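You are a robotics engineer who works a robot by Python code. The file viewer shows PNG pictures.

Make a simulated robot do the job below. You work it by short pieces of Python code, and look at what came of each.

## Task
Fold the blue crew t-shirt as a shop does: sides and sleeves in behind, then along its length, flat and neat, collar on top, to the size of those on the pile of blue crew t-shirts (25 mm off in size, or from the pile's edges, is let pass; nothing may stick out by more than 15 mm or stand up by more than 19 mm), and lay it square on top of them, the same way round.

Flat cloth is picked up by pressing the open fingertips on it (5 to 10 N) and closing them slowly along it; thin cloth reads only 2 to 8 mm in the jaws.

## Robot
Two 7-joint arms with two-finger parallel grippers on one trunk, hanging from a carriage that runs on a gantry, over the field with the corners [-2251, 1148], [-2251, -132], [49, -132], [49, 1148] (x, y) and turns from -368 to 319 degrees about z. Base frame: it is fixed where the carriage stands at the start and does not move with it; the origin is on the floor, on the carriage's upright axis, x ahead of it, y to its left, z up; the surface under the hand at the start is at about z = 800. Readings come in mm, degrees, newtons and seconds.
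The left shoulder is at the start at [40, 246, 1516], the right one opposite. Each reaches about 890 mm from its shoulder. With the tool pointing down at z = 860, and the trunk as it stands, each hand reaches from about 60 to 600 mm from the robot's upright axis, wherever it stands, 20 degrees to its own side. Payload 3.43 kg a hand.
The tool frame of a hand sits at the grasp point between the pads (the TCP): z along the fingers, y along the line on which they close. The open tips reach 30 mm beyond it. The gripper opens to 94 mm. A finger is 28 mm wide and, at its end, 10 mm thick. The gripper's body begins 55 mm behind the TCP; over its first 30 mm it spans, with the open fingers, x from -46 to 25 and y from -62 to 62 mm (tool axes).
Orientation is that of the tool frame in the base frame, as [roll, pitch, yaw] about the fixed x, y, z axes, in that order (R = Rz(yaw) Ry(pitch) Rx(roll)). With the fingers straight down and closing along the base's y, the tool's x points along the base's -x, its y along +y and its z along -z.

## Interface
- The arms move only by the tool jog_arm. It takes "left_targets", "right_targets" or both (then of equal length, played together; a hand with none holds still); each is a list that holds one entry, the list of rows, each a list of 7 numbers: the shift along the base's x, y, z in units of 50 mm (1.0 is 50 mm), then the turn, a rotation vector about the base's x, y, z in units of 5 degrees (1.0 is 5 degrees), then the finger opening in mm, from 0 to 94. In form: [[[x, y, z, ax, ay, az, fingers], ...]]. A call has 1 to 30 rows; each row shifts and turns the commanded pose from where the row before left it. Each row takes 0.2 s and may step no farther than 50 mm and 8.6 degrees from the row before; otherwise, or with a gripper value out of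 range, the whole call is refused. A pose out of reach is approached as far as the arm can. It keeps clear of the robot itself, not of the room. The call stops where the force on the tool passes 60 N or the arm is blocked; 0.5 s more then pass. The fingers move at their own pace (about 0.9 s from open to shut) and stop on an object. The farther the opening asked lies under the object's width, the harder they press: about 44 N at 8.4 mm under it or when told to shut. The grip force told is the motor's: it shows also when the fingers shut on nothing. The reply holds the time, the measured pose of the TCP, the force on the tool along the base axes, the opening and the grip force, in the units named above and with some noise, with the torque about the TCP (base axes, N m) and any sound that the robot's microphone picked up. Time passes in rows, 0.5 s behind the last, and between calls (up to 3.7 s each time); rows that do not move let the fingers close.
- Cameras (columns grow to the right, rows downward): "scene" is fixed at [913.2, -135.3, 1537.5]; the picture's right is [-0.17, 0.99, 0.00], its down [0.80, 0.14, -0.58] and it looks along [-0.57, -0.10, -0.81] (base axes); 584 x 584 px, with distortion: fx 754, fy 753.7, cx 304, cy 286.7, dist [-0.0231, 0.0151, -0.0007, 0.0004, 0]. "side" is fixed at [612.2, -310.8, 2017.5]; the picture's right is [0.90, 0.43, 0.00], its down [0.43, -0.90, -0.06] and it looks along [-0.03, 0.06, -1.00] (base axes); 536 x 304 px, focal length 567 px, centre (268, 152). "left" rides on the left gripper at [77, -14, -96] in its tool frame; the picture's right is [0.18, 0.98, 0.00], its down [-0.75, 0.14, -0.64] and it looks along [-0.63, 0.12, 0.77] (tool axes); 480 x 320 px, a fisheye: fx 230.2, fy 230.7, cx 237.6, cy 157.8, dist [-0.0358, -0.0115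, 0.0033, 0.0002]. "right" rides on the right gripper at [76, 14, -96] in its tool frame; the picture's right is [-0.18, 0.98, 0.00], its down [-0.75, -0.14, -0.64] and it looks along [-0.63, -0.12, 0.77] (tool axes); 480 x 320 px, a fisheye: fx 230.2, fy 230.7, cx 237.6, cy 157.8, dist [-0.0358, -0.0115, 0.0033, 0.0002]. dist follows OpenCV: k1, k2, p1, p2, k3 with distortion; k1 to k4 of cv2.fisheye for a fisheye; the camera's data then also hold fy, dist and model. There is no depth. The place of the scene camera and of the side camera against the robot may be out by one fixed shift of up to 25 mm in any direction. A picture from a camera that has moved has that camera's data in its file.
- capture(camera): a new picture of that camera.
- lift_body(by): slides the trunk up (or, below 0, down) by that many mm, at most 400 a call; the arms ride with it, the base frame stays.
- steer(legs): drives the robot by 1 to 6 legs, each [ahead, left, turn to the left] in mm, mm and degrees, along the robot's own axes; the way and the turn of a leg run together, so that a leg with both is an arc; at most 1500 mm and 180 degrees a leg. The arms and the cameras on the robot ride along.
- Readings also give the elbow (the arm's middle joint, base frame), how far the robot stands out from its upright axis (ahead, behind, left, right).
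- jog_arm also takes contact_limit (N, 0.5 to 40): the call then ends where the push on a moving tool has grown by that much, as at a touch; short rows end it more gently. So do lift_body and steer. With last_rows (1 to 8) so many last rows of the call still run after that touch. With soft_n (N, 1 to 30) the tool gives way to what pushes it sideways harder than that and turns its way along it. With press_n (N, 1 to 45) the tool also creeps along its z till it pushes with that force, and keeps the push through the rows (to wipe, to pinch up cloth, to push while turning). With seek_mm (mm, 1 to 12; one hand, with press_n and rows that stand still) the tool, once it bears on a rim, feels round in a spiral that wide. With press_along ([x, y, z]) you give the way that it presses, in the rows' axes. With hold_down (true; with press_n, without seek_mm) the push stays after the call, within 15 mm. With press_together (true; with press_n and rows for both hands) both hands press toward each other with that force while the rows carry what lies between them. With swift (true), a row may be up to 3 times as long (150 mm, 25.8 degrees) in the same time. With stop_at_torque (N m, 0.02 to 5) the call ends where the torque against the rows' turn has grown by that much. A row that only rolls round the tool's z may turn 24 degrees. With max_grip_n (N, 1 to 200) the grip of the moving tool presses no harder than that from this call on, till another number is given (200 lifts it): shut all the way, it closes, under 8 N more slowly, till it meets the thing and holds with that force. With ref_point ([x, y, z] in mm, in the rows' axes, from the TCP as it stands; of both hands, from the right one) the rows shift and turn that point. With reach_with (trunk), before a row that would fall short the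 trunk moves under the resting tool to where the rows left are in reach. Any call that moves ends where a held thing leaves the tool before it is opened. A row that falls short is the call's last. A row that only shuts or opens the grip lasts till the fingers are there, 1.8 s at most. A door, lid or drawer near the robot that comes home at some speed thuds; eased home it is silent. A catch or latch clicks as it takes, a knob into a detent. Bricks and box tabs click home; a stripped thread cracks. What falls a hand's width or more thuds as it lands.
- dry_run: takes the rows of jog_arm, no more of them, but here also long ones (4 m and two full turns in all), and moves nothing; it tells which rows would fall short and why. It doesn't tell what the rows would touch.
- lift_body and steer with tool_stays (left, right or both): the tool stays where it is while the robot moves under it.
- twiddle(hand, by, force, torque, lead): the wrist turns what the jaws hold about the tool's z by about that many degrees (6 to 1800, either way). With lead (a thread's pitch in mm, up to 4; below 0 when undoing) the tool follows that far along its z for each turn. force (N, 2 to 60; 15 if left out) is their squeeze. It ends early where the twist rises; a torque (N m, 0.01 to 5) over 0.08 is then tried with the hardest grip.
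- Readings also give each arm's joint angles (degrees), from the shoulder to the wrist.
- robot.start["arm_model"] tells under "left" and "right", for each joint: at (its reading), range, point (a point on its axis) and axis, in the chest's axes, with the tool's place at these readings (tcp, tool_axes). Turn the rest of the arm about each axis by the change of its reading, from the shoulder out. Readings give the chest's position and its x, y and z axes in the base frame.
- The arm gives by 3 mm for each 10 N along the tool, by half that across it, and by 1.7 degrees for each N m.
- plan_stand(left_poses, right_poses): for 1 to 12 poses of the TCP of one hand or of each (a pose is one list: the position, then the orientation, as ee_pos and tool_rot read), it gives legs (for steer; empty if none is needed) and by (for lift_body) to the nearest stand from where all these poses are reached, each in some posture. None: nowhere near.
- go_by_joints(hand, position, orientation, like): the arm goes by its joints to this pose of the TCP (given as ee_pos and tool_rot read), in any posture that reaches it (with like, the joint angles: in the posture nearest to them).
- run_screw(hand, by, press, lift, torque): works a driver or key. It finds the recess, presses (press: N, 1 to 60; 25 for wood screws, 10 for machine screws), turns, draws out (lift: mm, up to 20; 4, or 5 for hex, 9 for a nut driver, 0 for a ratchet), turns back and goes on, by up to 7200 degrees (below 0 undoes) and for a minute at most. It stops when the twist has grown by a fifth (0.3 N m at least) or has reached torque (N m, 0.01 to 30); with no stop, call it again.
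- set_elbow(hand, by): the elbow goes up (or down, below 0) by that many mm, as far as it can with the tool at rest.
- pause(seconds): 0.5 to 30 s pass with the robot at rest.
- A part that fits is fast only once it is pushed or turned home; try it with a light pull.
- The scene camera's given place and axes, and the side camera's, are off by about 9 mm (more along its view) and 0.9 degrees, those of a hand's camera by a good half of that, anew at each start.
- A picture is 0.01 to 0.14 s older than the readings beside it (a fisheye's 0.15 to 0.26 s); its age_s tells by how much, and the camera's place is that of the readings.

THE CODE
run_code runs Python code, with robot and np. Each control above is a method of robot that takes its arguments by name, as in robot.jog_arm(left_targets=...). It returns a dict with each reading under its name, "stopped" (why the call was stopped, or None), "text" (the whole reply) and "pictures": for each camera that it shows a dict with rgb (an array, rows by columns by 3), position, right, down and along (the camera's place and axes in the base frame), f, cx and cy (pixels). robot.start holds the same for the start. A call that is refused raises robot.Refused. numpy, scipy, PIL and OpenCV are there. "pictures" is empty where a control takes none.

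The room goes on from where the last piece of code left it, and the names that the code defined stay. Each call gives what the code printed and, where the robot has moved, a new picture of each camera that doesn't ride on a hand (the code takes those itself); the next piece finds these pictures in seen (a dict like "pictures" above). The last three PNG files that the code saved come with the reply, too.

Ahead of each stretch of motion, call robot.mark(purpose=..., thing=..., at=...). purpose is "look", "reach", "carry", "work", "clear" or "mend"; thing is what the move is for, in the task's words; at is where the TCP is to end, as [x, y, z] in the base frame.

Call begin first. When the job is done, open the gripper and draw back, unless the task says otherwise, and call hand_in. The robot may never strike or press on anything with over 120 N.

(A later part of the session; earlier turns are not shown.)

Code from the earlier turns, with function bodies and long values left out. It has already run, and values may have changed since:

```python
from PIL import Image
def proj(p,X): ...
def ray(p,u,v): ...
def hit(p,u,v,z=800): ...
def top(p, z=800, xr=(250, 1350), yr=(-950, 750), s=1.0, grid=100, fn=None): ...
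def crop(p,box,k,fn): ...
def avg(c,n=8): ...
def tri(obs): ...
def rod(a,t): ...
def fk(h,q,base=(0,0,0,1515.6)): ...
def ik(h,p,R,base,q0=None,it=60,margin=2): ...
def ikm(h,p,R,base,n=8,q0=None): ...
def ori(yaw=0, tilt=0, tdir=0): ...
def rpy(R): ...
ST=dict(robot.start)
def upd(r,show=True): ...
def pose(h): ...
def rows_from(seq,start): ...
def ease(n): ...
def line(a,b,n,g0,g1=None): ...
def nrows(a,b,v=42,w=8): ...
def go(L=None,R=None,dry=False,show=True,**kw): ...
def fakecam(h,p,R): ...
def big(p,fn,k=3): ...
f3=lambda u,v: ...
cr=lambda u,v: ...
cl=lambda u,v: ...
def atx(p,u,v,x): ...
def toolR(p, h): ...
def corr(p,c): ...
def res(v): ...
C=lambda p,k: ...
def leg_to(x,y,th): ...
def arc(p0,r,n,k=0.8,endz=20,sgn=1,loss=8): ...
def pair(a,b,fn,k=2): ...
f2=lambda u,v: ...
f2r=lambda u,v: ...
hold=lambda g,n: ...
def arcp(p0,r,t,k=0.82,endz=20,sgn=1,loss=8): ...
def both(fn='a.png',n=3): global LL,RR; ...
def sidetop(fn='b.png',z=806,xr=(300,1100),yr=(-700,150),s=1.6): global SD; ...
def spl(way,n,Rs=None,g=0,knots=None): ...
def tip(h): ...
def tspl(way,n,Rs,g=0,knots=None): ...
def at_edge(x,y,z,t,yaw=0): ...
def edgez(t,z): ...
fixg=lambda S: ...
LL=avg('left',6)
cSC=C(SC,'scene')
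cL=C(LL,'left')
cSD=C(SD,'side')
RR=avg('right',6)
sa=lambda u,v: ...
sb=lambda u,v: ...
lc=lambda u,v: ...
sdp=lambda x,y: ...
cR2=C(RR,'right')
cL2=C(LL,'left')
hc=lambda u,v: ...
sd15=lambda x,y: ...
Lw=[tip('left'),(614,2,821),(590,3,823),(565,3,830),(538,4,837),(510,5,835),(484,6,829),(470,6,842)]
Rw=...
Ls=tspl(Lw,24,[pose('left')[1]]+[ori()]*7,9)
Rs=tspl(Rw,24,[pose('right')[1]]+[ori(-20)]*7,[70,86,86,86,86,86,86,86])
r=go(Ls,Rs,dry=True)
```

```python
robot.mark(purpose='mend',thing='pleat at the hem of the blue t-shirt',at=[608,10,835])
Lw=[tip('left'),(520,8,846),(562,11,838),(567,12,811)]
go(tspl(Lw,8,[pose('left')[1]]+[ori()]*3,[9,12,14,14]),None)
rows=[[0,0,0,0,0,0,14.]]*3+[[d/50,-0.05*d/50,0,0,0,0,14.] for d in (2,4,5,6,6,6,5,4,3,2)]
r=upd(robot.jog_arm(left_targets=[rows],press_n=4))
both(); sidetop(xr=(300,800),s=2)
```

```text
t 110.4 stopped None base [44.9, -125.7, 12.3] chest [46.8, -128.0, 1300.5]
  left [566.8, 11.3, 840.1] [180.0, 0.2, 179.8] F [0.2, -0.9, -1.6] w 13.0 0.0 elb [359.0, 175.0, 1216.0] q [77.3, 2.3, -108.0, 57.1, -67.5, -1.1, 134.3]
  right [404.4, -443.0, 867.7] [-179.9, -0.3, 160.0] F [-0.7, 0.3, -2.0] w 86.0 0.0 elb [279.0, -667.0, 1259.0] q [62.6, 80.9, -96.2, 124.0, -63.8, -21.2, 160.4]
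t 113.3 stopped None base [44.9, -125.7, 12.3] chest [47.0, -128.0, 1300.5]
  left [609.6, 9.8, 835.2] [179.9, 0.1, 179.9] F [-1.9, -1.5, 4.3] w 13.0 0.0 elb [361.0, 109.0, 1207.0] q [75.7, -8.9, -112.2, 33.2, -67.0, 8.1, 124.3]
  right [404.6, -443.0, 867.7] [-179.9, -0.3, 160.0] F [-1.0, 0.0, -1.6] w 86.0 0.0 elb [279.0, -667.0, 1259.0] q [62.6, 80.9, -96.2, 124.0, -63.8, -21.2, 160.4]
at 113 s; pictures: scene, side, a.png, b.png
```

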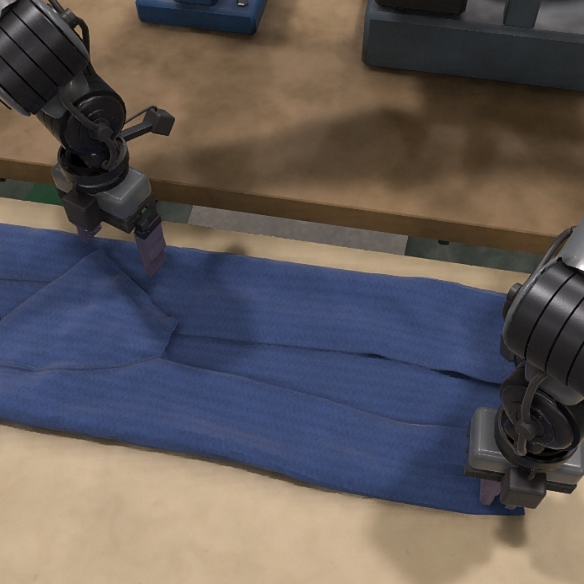

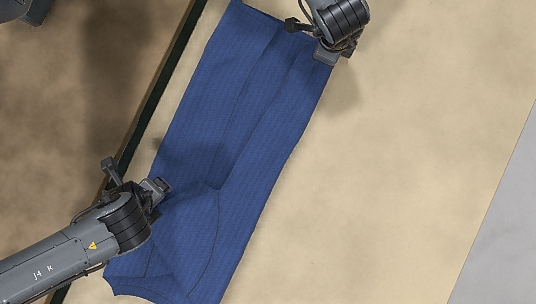

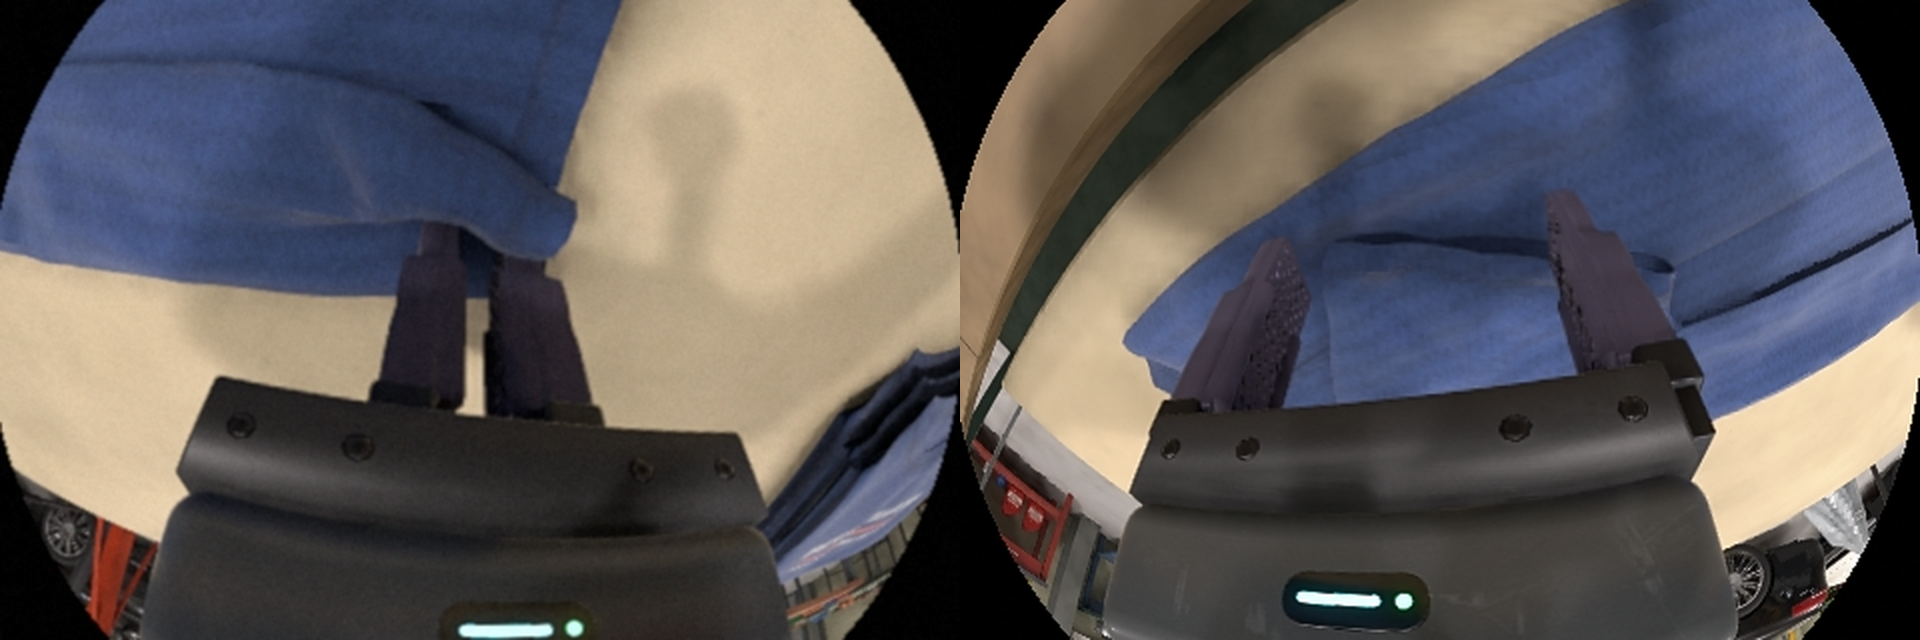

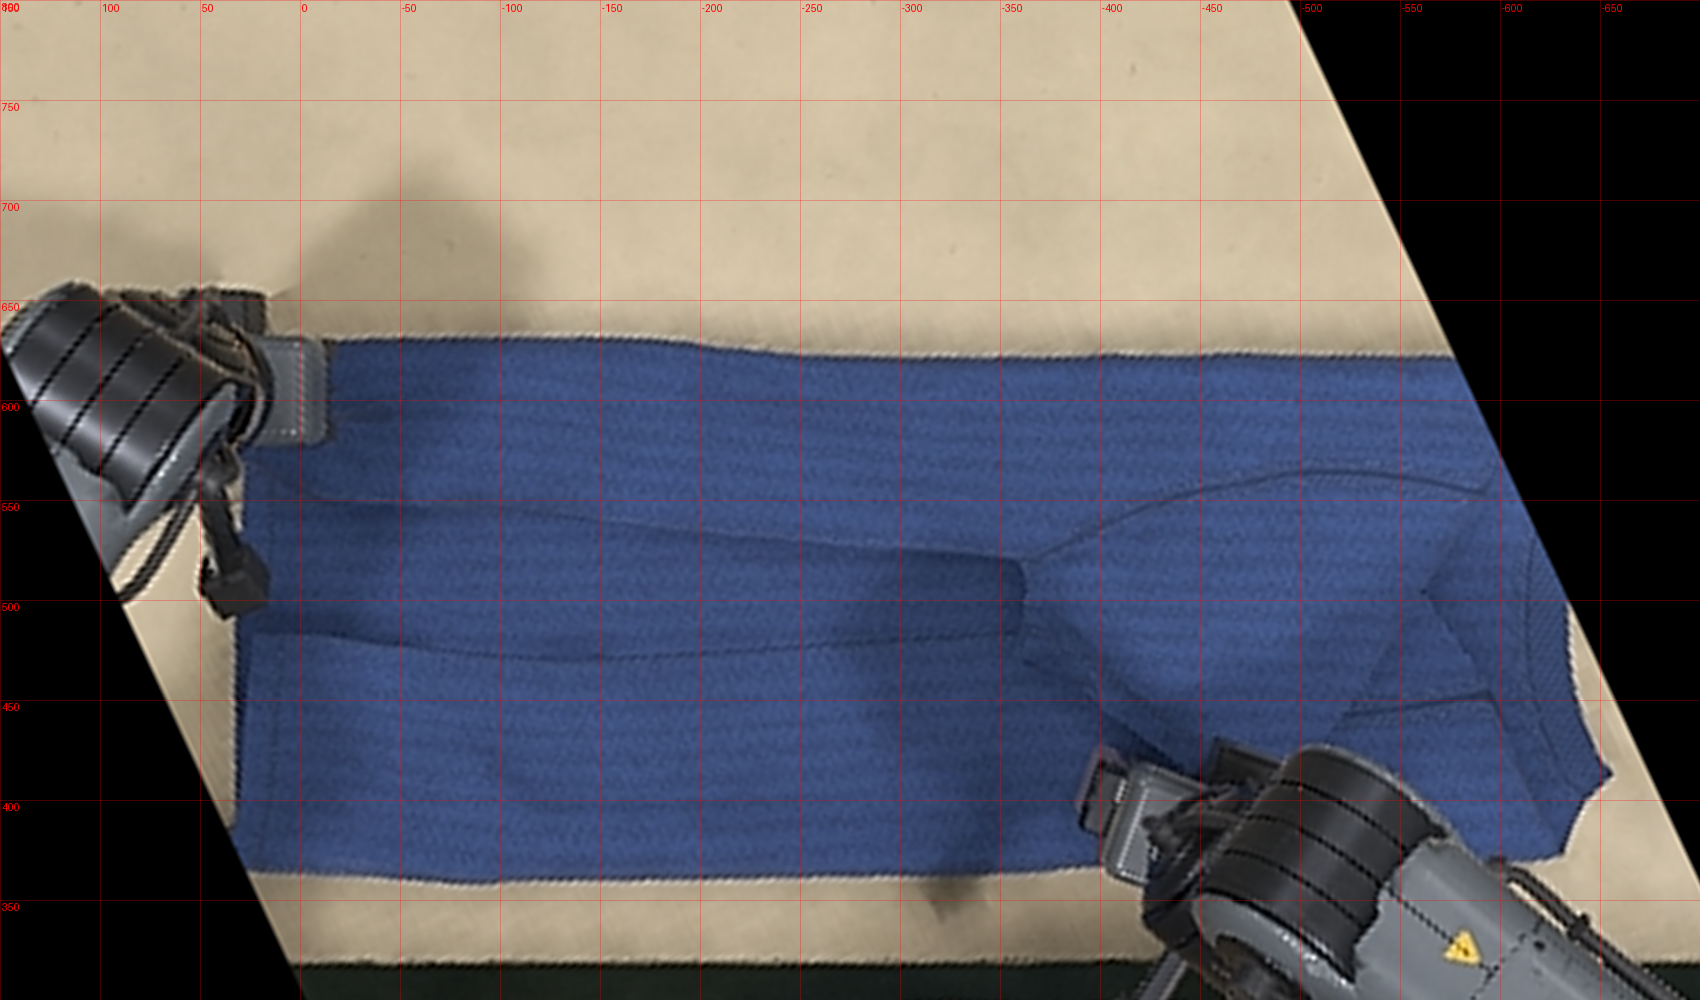

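```python
import time; t0=time.time()
seeds={'left':[[77,5,-108,60,-67,0,0],[60,-10,-60,40,-50,-30,0],[85,20,-110,100,-75,0,0]],'right':[[70,60,-100,90,-60,-10,0],[60,0,-80,50,-60,-10,0],[80,-10,-100,80,-70,0,0]]}
def feas(h,p,R,base):
    best=None
    for s0 in seeds[h]:
        q,e,el=ik(h,np.array(p,float),R,base,s0,it=40,margin=3)
        if e<1: return q,el
    return None
for zt in (1300,1400):
  for th in (0,-20,-40):
    for hh in (0,240):
        row=''
        for y in range(-400,301,50):
            b=(49,0,th,zt)
            l=feas('left',(597,y,835+hh),ori(180),b); r_=feas('right',(392,y,835+hh),ori(0),b)
            row+=('L' if l else '.')+('R' if r_ else '.')+' '
        print(zt,th,hh,'\t',row)
print('\t\t',' '.join('%2d'%(y//50) for y in range(-400,301,50)),time.time()-t0)
```

```text
1300 0 0 	 .R .R .R .R .R .R .R L. L. L. L. LR L. L. L. 
1300 0 240 	 .. .R .R .R .. .. L. L. L. L. L. L. L. L. L. 
1300 -20 0 	 .R .R .R LR LR LR LR LR LR LR L. L. L. L. L. 
1300 -20 240 	 .R .R .R LR LR LR L. L. L. L. L. L. L. L. L. 
1300 -40 0 	 .R LR LR LR LR LR LR L. L. L. L. L. L. L. L. 
1300 -40 240 	 LR LR LR LR LR LR LR LR L. L. .. .. L. L. L. 
1400 0 0 	 .R .R .R .R .R .R .R LR LR LR LR LR L. L. L. 
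1400 0 240 	 .R .R .R .R .. .. L. L. L. L. L. L. L. L. L. 
1400 -20 0 	 .R .R .R .R .R LR LR LR LR LR LR L. L. L. L. 
1400 -20 240 	 .R .R .R LR LR LR L. L. L. L. L. L. L. L. L. 
1400 -40 0 	 .R .R LR LR LR LR LR LR L. L. L. L. L. L. L. 
1400 -40 240 	 LR LR LR LR LR LR LR L. L. L. L. L. L. L. L. 
		 -8 -7 -6 -5 -4 -3 -2 -1  0  1  2  3  4  5  6 4.284405469894409
at 113 s; pictures: none, as the robot has not moved
```

```python
robot.mark(purpose='reach',thing='hem of the blue t-shirt',at=[590,3,836])
Lw=[tip('left'),(608,12,850),(590,50,930),(565,100,990)]; LR=[pose('left')[1],ori(-5),ori(-35),ori(-75)]
Rw=[tip('right'),(405,-425,875),(408,-350,925),(410,-250,945)]; RRs=[pose('right')[1],ori(-15),ori(0),ori(20)]
kn=[0,.2,.58,1]
Ls=tspl(Lw,15,LR,[14,14,30,42],kn); Rs=tspl(Rw,15,RRs,[86,80,55,42],kn)
r=go(Ls,Rs,dry=True)
if 'every row' in r['text']:
    go(Ls,Rs); both(n=5); big(LL,'a.png'); sidetop(xr=(300,800),s=2)
    print(proj(C(LL,'left'),[[20,-370,856],[-50,-440,1000],[-50,-440,1100],[-50,-440,1250]])*3)
```

```text
every row is in reach
t 116.8 stopped None base [44.9, -125.7, 12.3] chest [46.9, -128.0, 1301.3]
  left [565.0, 99.6, 1018.2] [-179.9, 0.0, 105.2] F [-0.4, -1.9, 0.7] w 42.1 0.1 elb [338.0, 260.0, 1366.0] q [103.5, 16.9, -115.9, 80.7, -70.4, 16.3, 66.7]
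  right [409.4, -249.6, 975.2] [-179.9, 0.2, -160.3] F [-1.9, -0.5, -2.5] w 42.1 0.1 elb [437.0, -519.0, 1326.0] q [98.1, 44.9, -112.7, 133.3, -73.7, -7.5, 168.7]
[[    4.3    513.7 ]
 [  -68.03   628.64]
 [ -101.94   701.47]
 [-2997.   -2997.  ]]
at 117 s; pictures: scene, side, a.png, b.png
```

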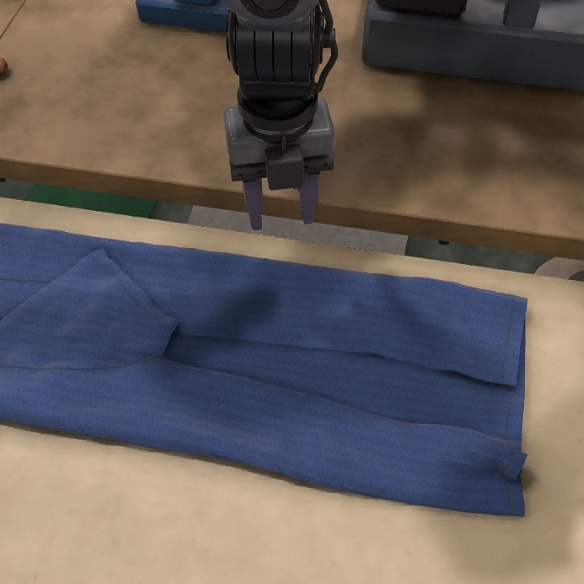

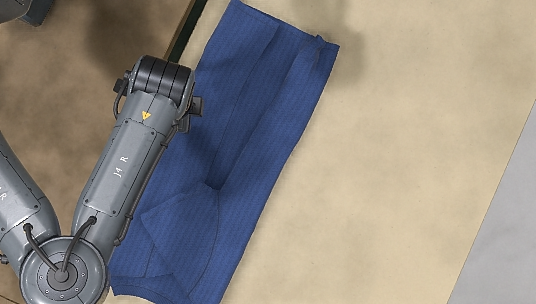

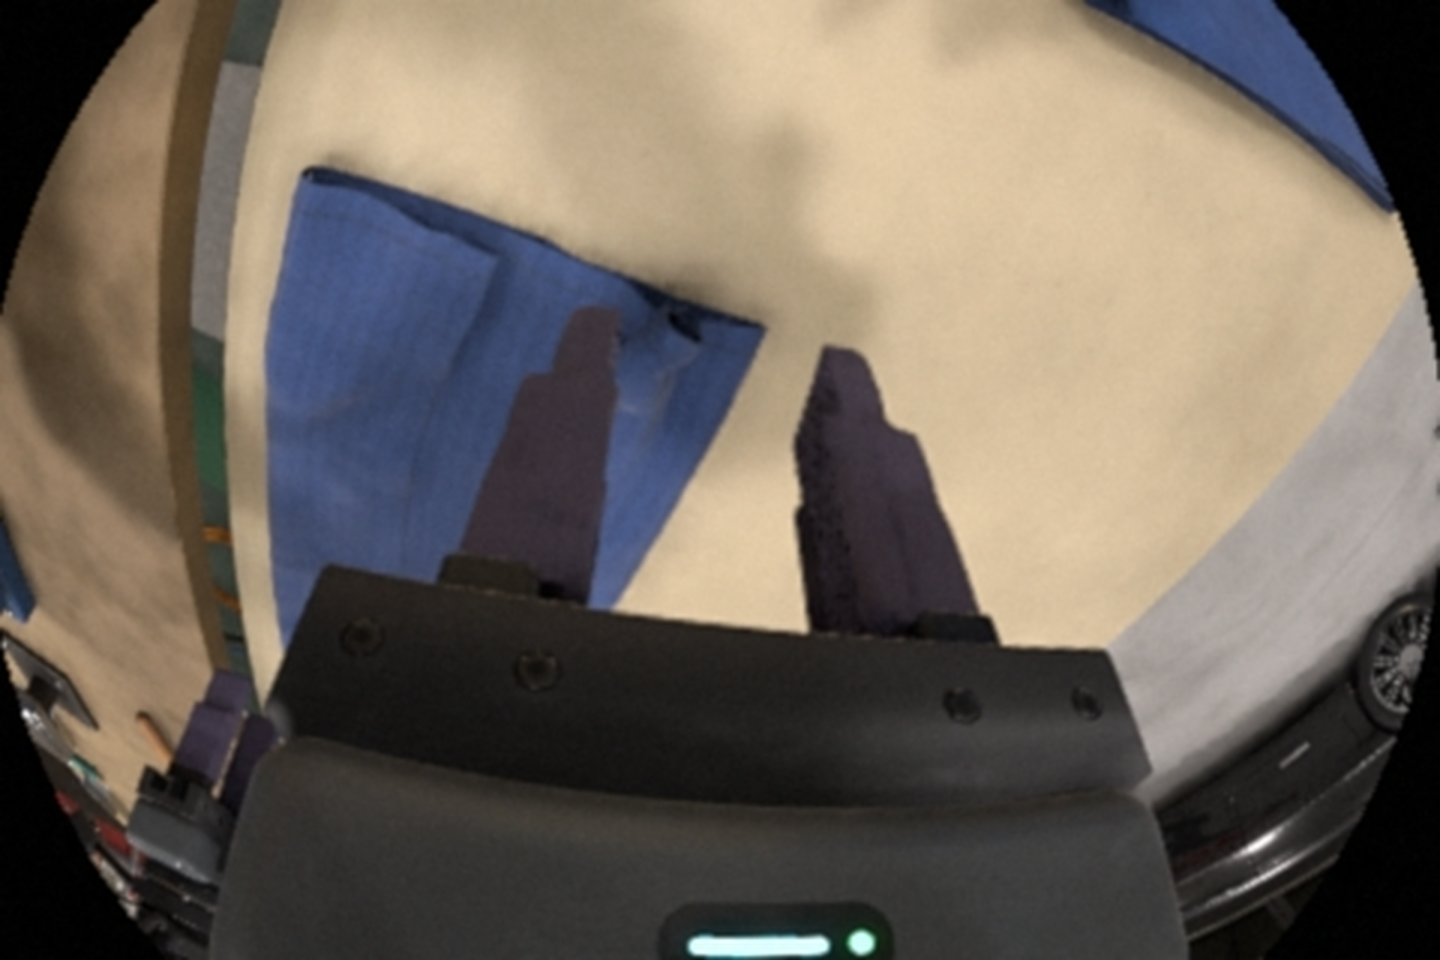

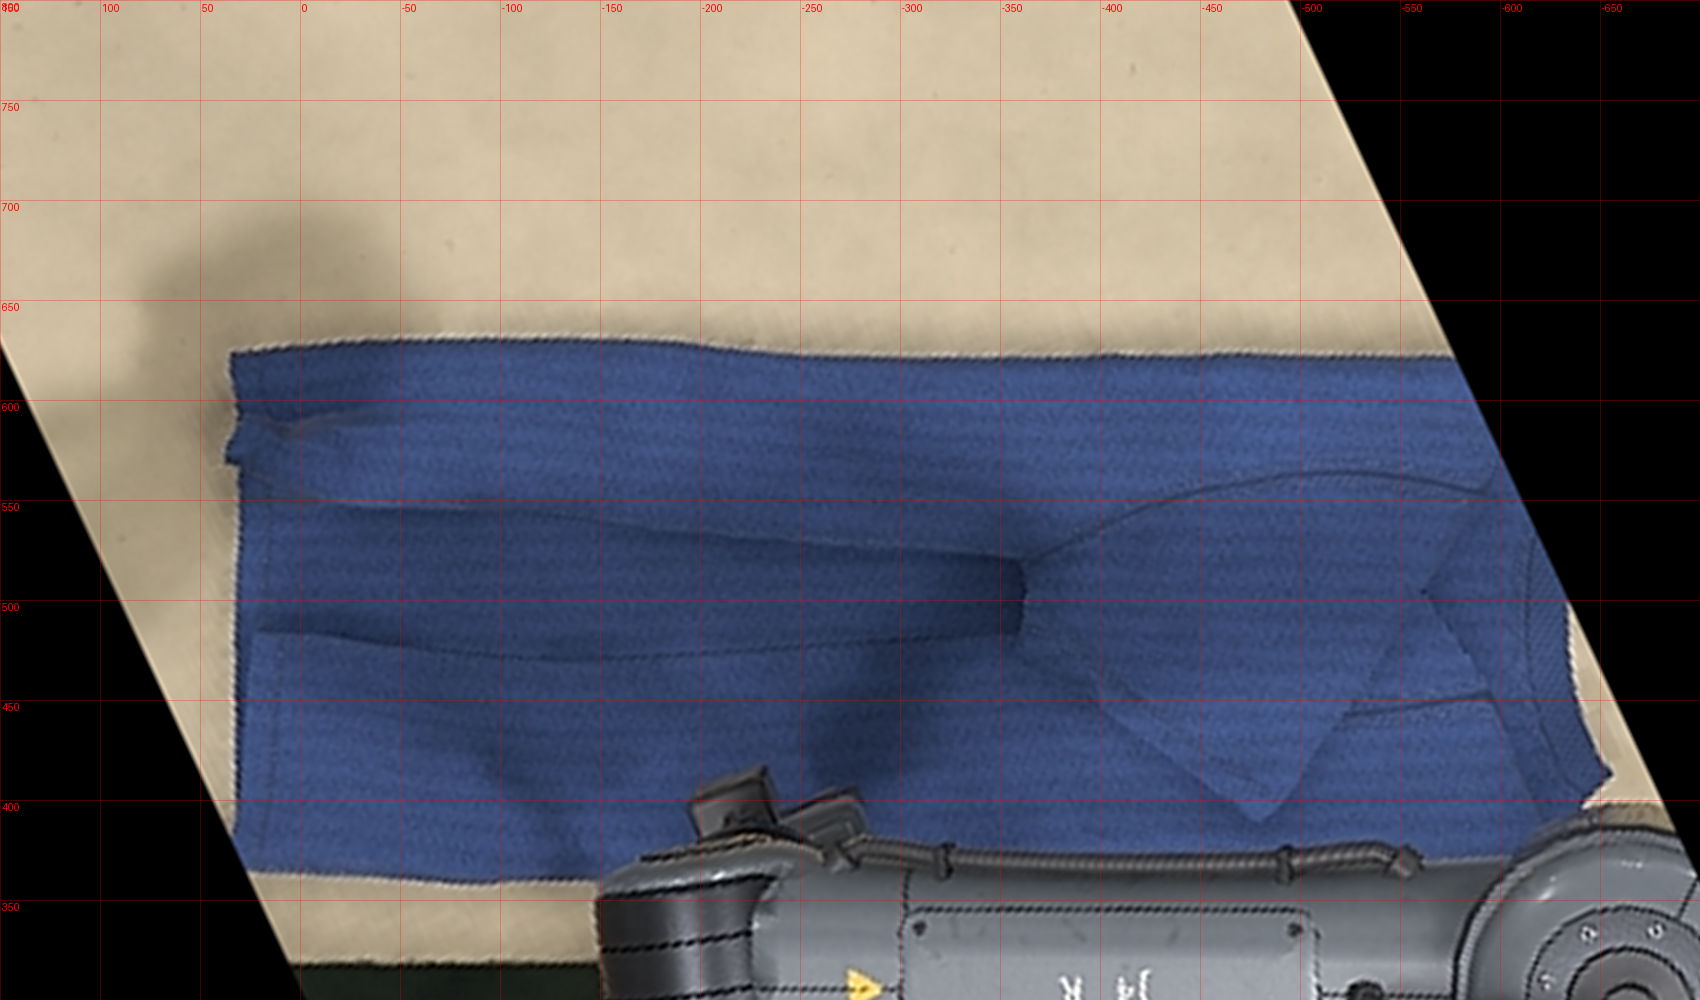

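```python
def base_now():
    c=ST['chest position']; a=ST['chest axes']; return (c[0],c[1],np.degrees(np.arctan2(a[0][1],a[0][0])),c[2])
def back(p,R,B,A=None):
    # the pose at stand A that rides to (p,R) at stand B
    A=base_now() if A is None else A
    M=rod(np.array([0,0,1.]),np.radians(A[2]-B[2]))
    return M@(np.array(p,float)-[B[0],B[1],B[3]])+[A[0],A[1],A[3]], M@R
print(base_now())
B1=(47,140,-35,1340)
Lf=back((600,14,960),ori(180),B1); Rf=back((412,4,960),ori(0),B1); print(Lf[0],rpy(Lf[1]),Rf[0],rpy(Rf[1]))
Lm=(np.array([552,140,1010.]),ori(-103)); Rm=(np.array([405,-130,965.]),ori(36))
Ls=line(pose('left'),Lm,6,42); Rs=line(pose('right'),Rm,6,42)
L2s=line(Lm,Lf,6,42); R2s=line(Rm,Rf,6,42)
ex=lambda h,pts:[(*back(p,ori(180 if h=='left' else 0),B1),42) for p in pts]
r=go(Ls+L2s+ex('left',[(590,4,835),(590,40,930),(590,82,1062),(590,-30,1050),(590,-85,1090),(590,-200,975)]),Rs+R2s+ex('right',[(412,4,835),(412,40,930),(412,82,1062),(412,-30,1050),(412,-85,1090),(412,-200,975)]),dry=True)
```

```text
(46.9, -128.0, np.float64(12.157182089006223), 1301.3)
[515.32 191.79 921.3 ] [180.     0.    47.16] [394.81  47.15 921.3 ] [ 180.      0.   -132.84]
every row is in reach
at 117 s; pictures: scene, side
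```

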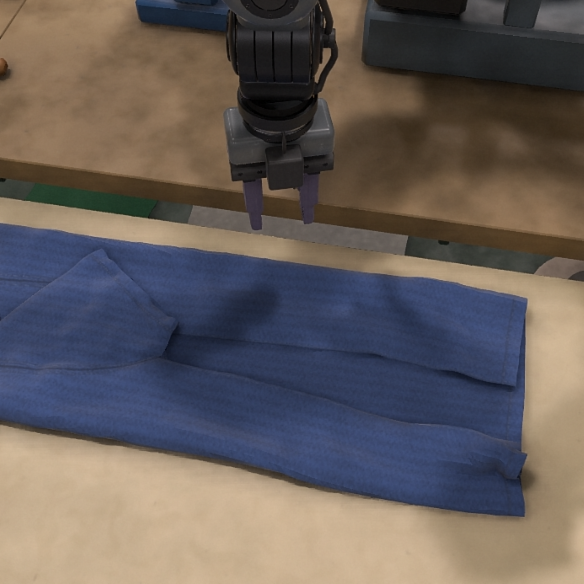

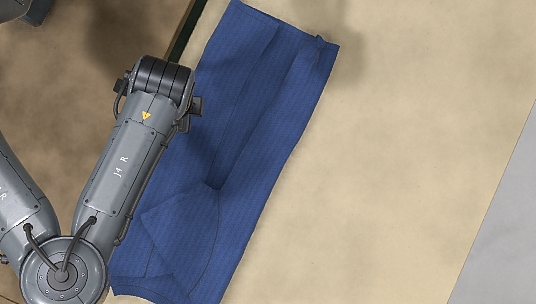

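```python
go(Ls,Rs)
LV=avg('left',6); big(LV,'a.png')
print(proj(C(LV,'left'),[[20,-370,856],[-50,-440,1000],[-50,-440,1100],[-50,-440,1250]])*3)
```

```text
t 118.5 stopped None base [44.9, -125.7, 12.3] chest [47.3, -127.9, 1305.4]
  left [552.5, 140.4, 1010.2] [-179.6, 0.0, 76.9] F [-1.3, -0.8, 1.3] w 42.1 0.1 elb [324.0, 283.0, 1380.0] q [106.3, 21.2, -122.5, 85.0, -65.1, 17.5, 38.0]
  right [404.8, -129.7, 964.7] [179.8, -0.1, -143.8] F [-1.2, -0.3, -2.4] w 42.1 0.1 elb [476.0, -391.0, 1320.0] q [94.4, 22.3, -109.5, 120.4, -72.4, -5.1, 162.5]
[[ 256.4   753.17]
 [ 217.06  869.6 ]
 [ 200.8   939.33]
 [ 184.21 1042.36]]
at 119 s; pictures: scene, side, a.png
```

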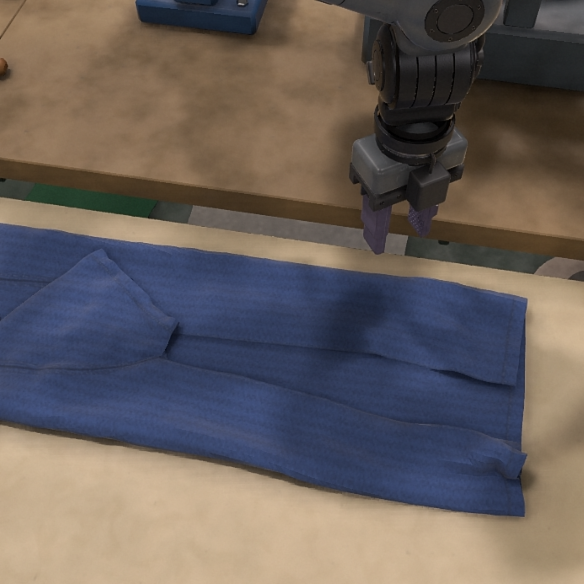

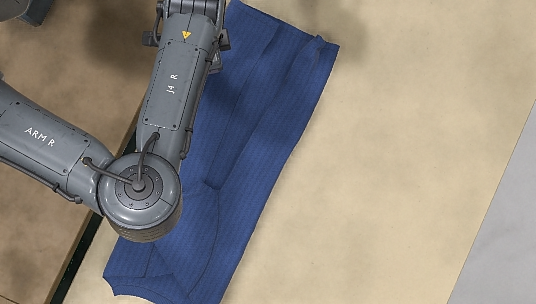

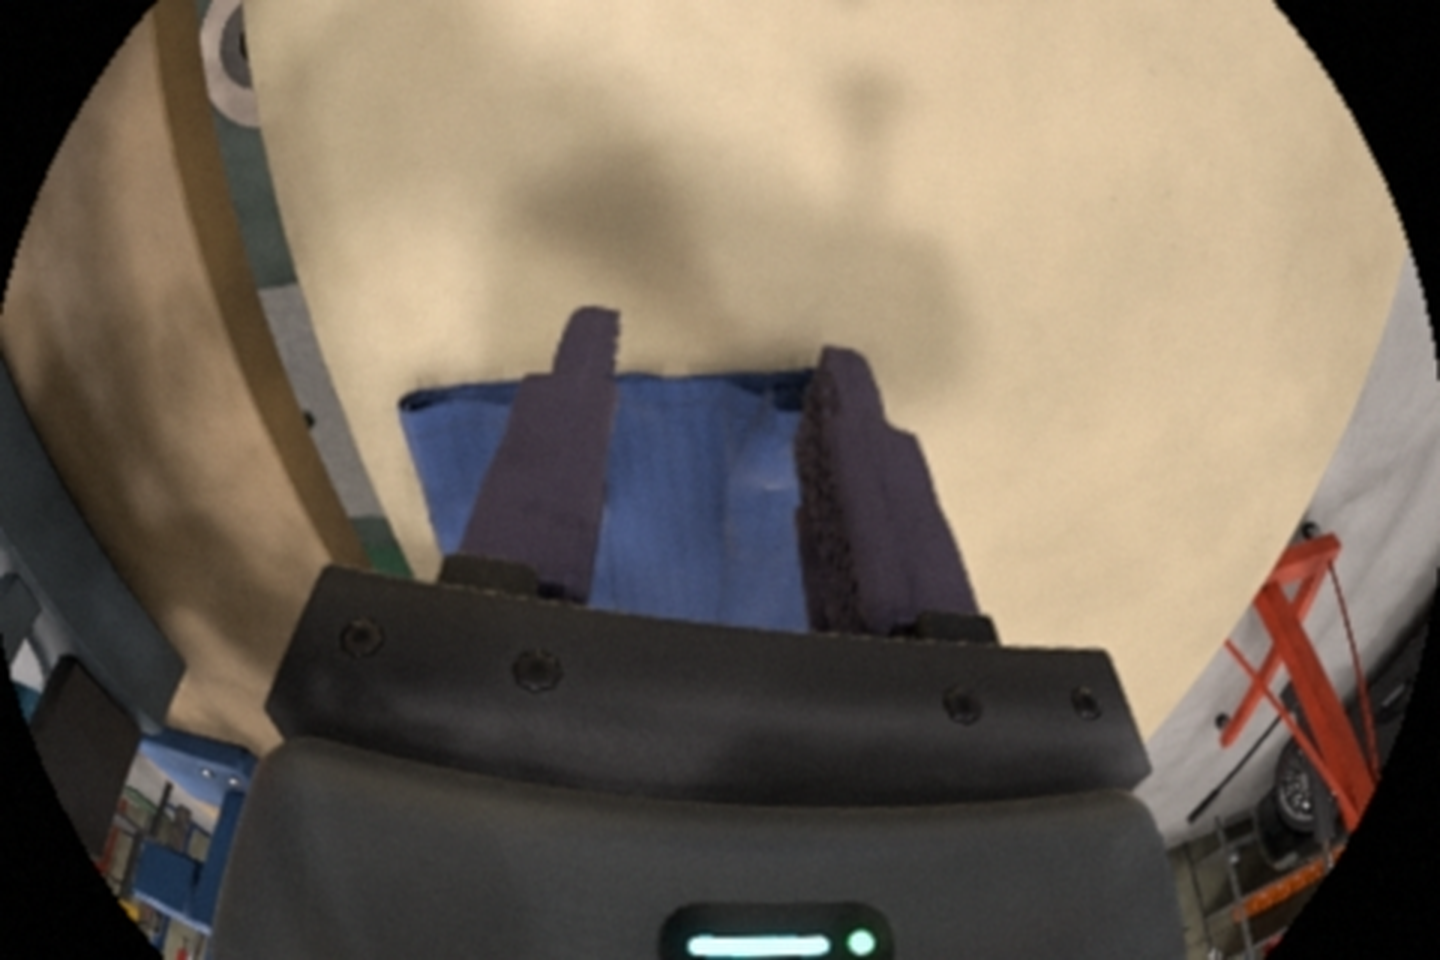

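```python
Lf=back((600,14,940),ori(180),B1,(46.9,-128,12.2,1300)); Rf=back((412,4,940),ori(0),B1,(46.9,-128,12.2,1300))
n=max(nrows(pose('left'),Lf),nrows(pose('right'),Rf))
go(line(pose('left'),Lf,n,42,14),line(pose('right'),Rf,n,42))
r=upd(robot.lift_body(by=float(1340-ST['chest position'][2])))
lg=leg_to(42,140,-35); print(lg)
```

```text
t 120.7 stopped None base [44.9, -125.7, 12.3] chest [46.8, -127.9, 1300.2]
  left [515.1, 192.2, 900.2] [179.9, 0.0, 47.1] F [0.0, -1.4, 0.0] w 13.0 0.0 elb [309.0, 321.0, 1320.0] q [97.1, 28.1, -127.6, 87.1, -56.0, 8.0, 4.2]
  right [394.6, 47.0, 900.4] [180.0, 0.0, -132.8] F [-0.4, -0.9, -2.1] w 42.1 0.1 elb [444.0, -214.0, 1272.0] q [87.2, -8.5, -111.6, 85.6, -68.7, -1.2, 149.4]
t 121.8 stopped None base [44.9, -125.7, 12.3] chest [46.8, -128.0, 1341.1]
  left [514.4, 191.9, 939.3] [-180.0, 0.0, 47.1] F [-1.2, -0.9, 1.6] w 13.0 0.1 elb [309.0, 321.0, 1360.0] q [97.0, 28.0, -127.8, 87.1, -55.8, 7.9, 4.3]
  right [393.9, 46.6, 939.6] [180.0, 0.0, -132.8] F [0.3, -1.0, -0.8] w 42.1 0.1 elb [443.0, -213.0, 1313.0] q [87.2, -8.6, -112.0, 85.7, -68.3, -1.2, 149.6]
[-56.730820510655285, 267.463665501498, -47.3]
at 122 s; pictures: scene, side
```

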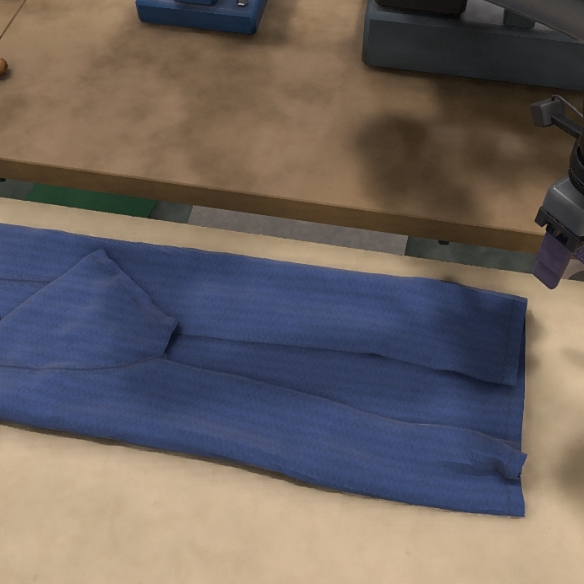

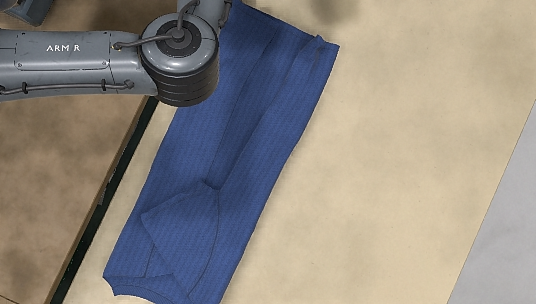

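```python
r=upd(robot.steer(legs=[lg])); both(n=5); print(base_now())
```

```text
t 124.6 stopped None base [44.3, 139.5, -36.0] chest [46.2, 138.7, 1341.1]
  left [596.9, 5.1, 939.8] [179.9, 0.0, -0.9] F [-0.6, 0.8, 1.0] w 13.0 0.1 elb [555.0, 245.0, 1360.0] q [97.1, 28.1, -127.8, 87.2, -55.8, 7.9, 4.3]
  right [408.9, -2.8, 939.9] [180.0, 0.0, 179.1] F [-0.8, 0.6, -1.1] w 42.1 0.1 elb [248.0, -213.0, 1313.0] q [87.2, -8.7, -112.0, 85.5, -68.3, -1.2, 149.5]
(46.2, 138.7, np.float64(-35.866037766094365), 1341.1)
at 125 s; pictures: scene, side, a.png
```

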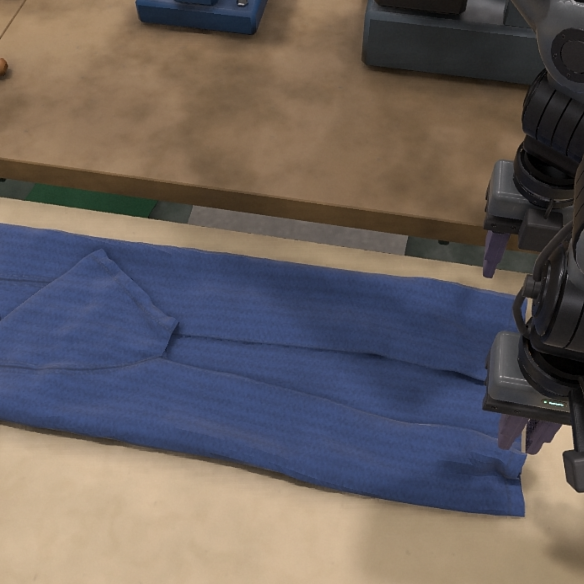

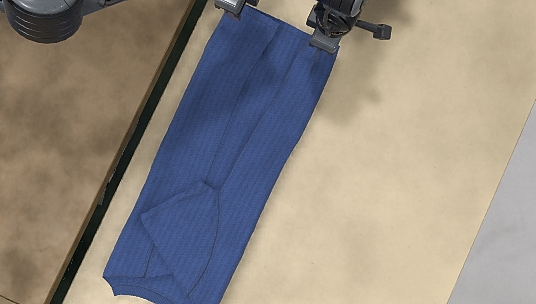

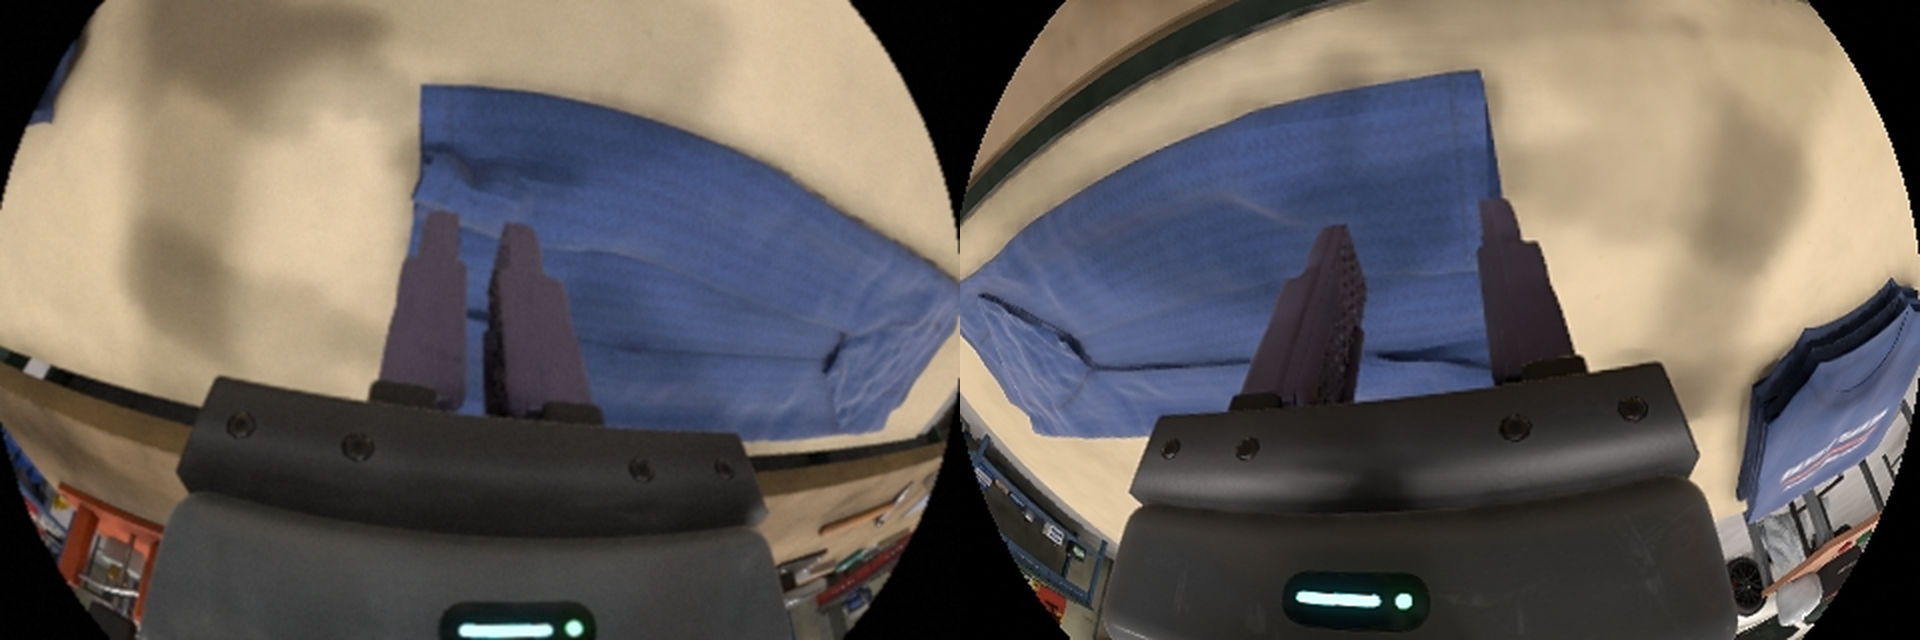

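```python
robot.mark(purpose='work',thing='far flap of the blue t-shirt, smoothed flat',at=[530,16,865])
Lw=[tip('left'),(612,16,850),(614,18,819),(594,18,817),(570,18,816),(548,18,814),(530,17,815),(526,15,842)]
Ls=tspl(Lw,20,[pose('left')[1]]+[ori(180)]*7,13)
Rs=tspl([tip('right'),(412,4,835)],20,[pose('right')[1],ori(0)],42)
r=go(Ls,Rs,dry=True)
if 'every row' in r['text']:
    go(Ls,Rs); both(n=4); sidetop(xr=(300,800),s=2)
```

```text
every row is in reach
t 128.9 stopped None base [44.4, 139.7, -36.0] chest [46.3, 139.0, 1340.5]
  left [526.3, 15.0, 872.5] [179.9, 0.1, 0.0] F [-2.3, -0.9, -0.5] w 13.0 0.1 elb [554.0, 251.0, 1296.0] q [84.7, 29.4, -120.5, 92.4, -57.0, -5.8, 8.4]
  right [412.2, 4.5, 864.8] [-180.0, 0.0, -179.9] F [-0.8, -0.8, -0.6] w 42.1 0.1 elb [246.0, -190.0, 1255.0] q [77.2, -11.7, -115.5, 74.5, -64.9, -6.1, 141.7]
at 129 s; pictures: scene, side, a.png, b.png
```

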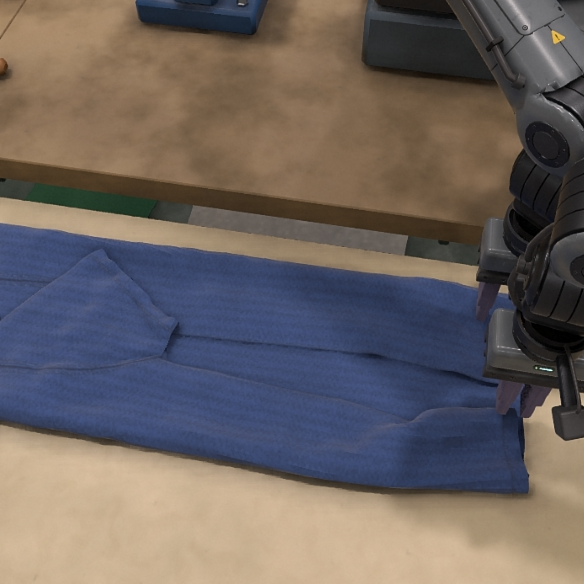

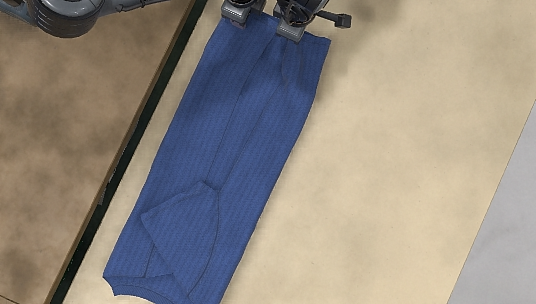

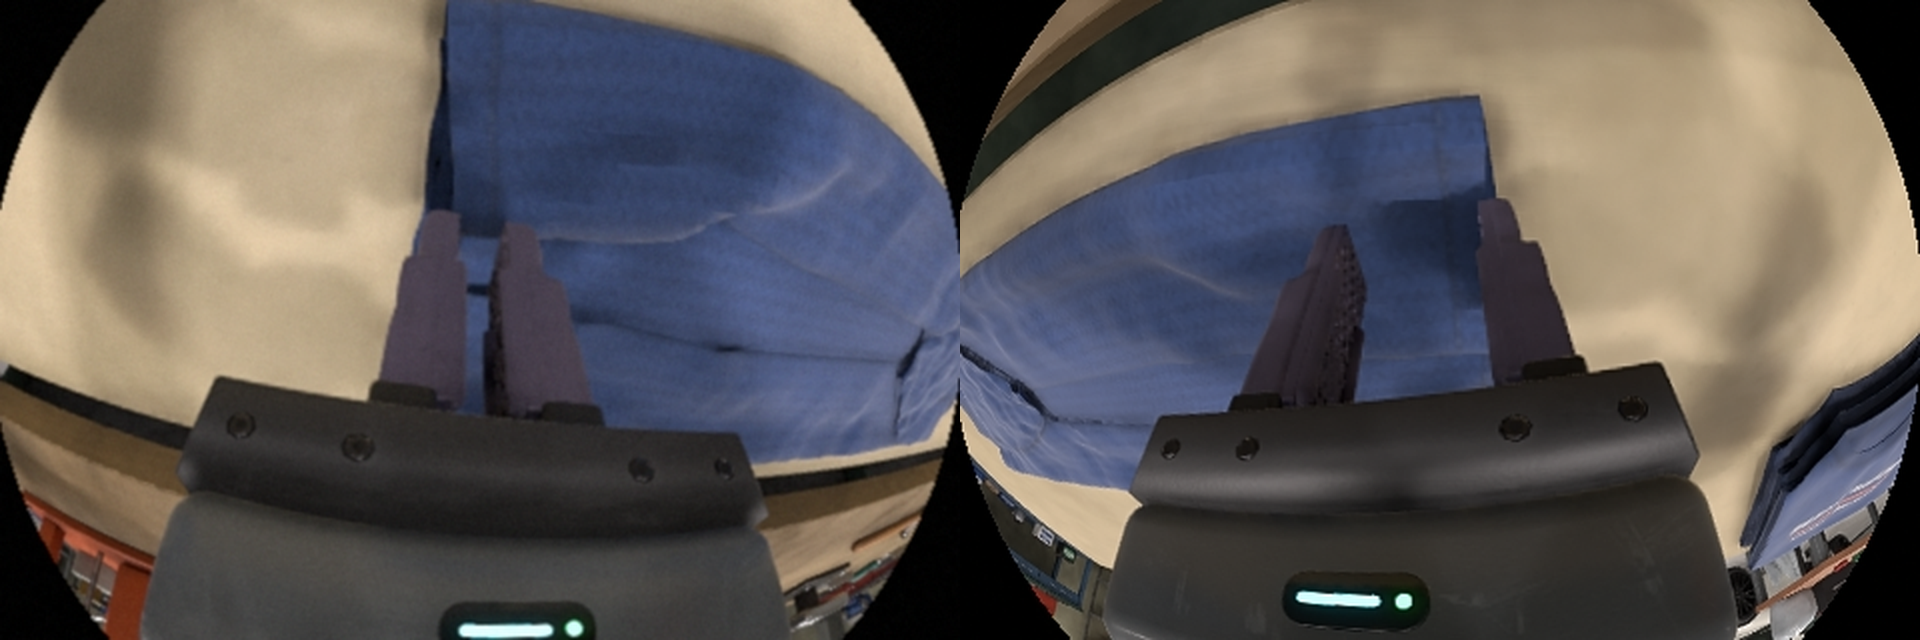

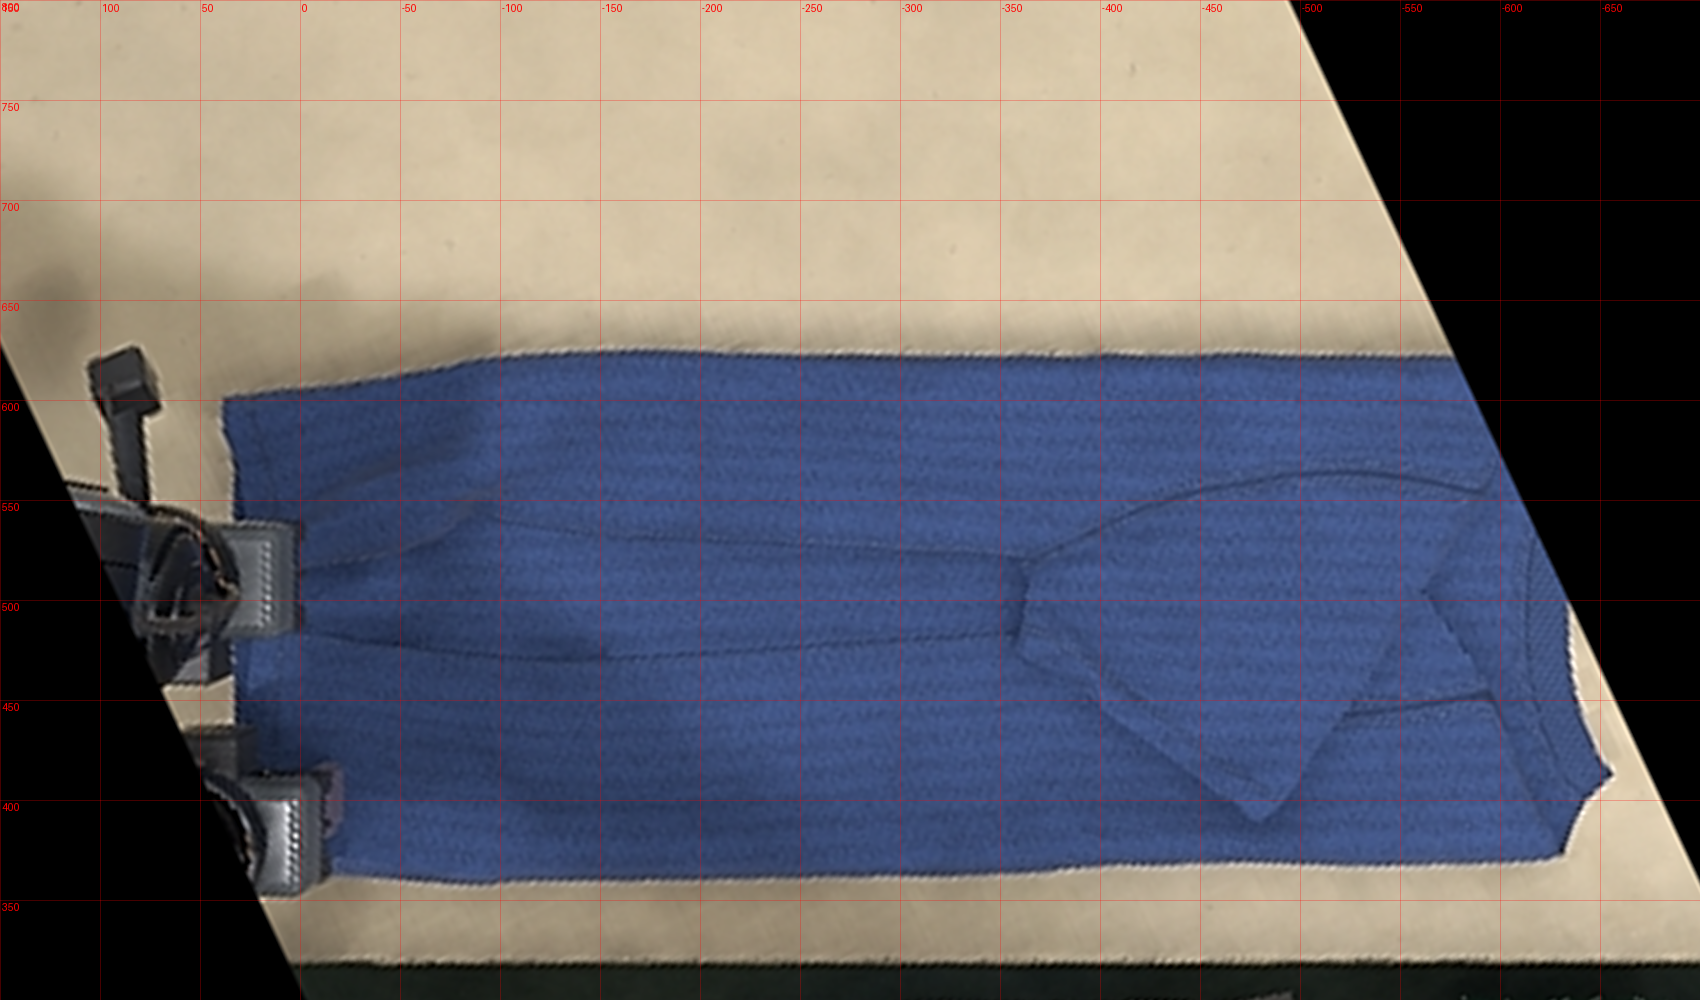

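```python
robot.mark(purpose='reach',thing='hem of the blue t-shirt',at=[583,7,836])
Ls=tspl([tip('left'),(568,9,840),(583,7,825),(583,7,812)],8,[pose('left')[1]]+[ori(180)]*3,[30,44,44,44])
Rs=tspl([tip('right'),(410,1,812)],8,[pose('right')[1],ori(0)],44)
go(Ls,Rs)
Lr=[[0,0,0,0,0,0,44.]]*4+[[d/50,-0.2*d/50,0,0,0,0,44.] for d in (2,4,5,5,4,2)]
r=upd(robot.jog_arm(left_targets=[Lr],right_targets=hold(44,10),press_n=7))
both(); 
```

```text
t 131.1 stopped None base [44.5, 139.7, -36.0] chest [46.3, 139.0, 1341.9]
  left [582.1, 7.2, 841.8] [-180.0, 0.1, 0.0] F [-1.9, 0.1, 1.6] w 44.3 0.1 elb [547.0, 235.0, 1277.0] q [81.2, 26.1, -121.6, 76.8, -53.7, 0.0, -1.2]
  right [410.5, 1.1, 841.2] [-179.9, -0.1, -179.9] F [-0.2, 0.4, -0.8] w 44.3 0.2 elb [239.0, -188.0, 1232.0] q [72.7, -11.2, -114.5, 70.7, -64.9, -9.3, 137.5]
t 133.6 stopped None base [44.4, 139.7, -36.0] chest [46.4, 138.8, 1342.0]
  left [603.7, 1.5, 835.4] [179.9, 0.3, -0.1] F [-4.9, 0.0, 6.3] w 43.9 0.0 elb [543.0, 225.0, 1271.0] q [80.2, 24.2, -121.9, 70.2, -53.1, 3.2, -4.6]
  right [411.1, 1.6, 834.7] [-180.0, 0.0, -179.8] F [-1.4, 1.2, 7.5] w 44.3 0.0 elb [238.0, -186.0, 1228.0] q [71.9, -11.5, -114.9, 69.5, -64.2, -9.4, 136.7]
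at 134 s; pictures: scene, side, a.png
```

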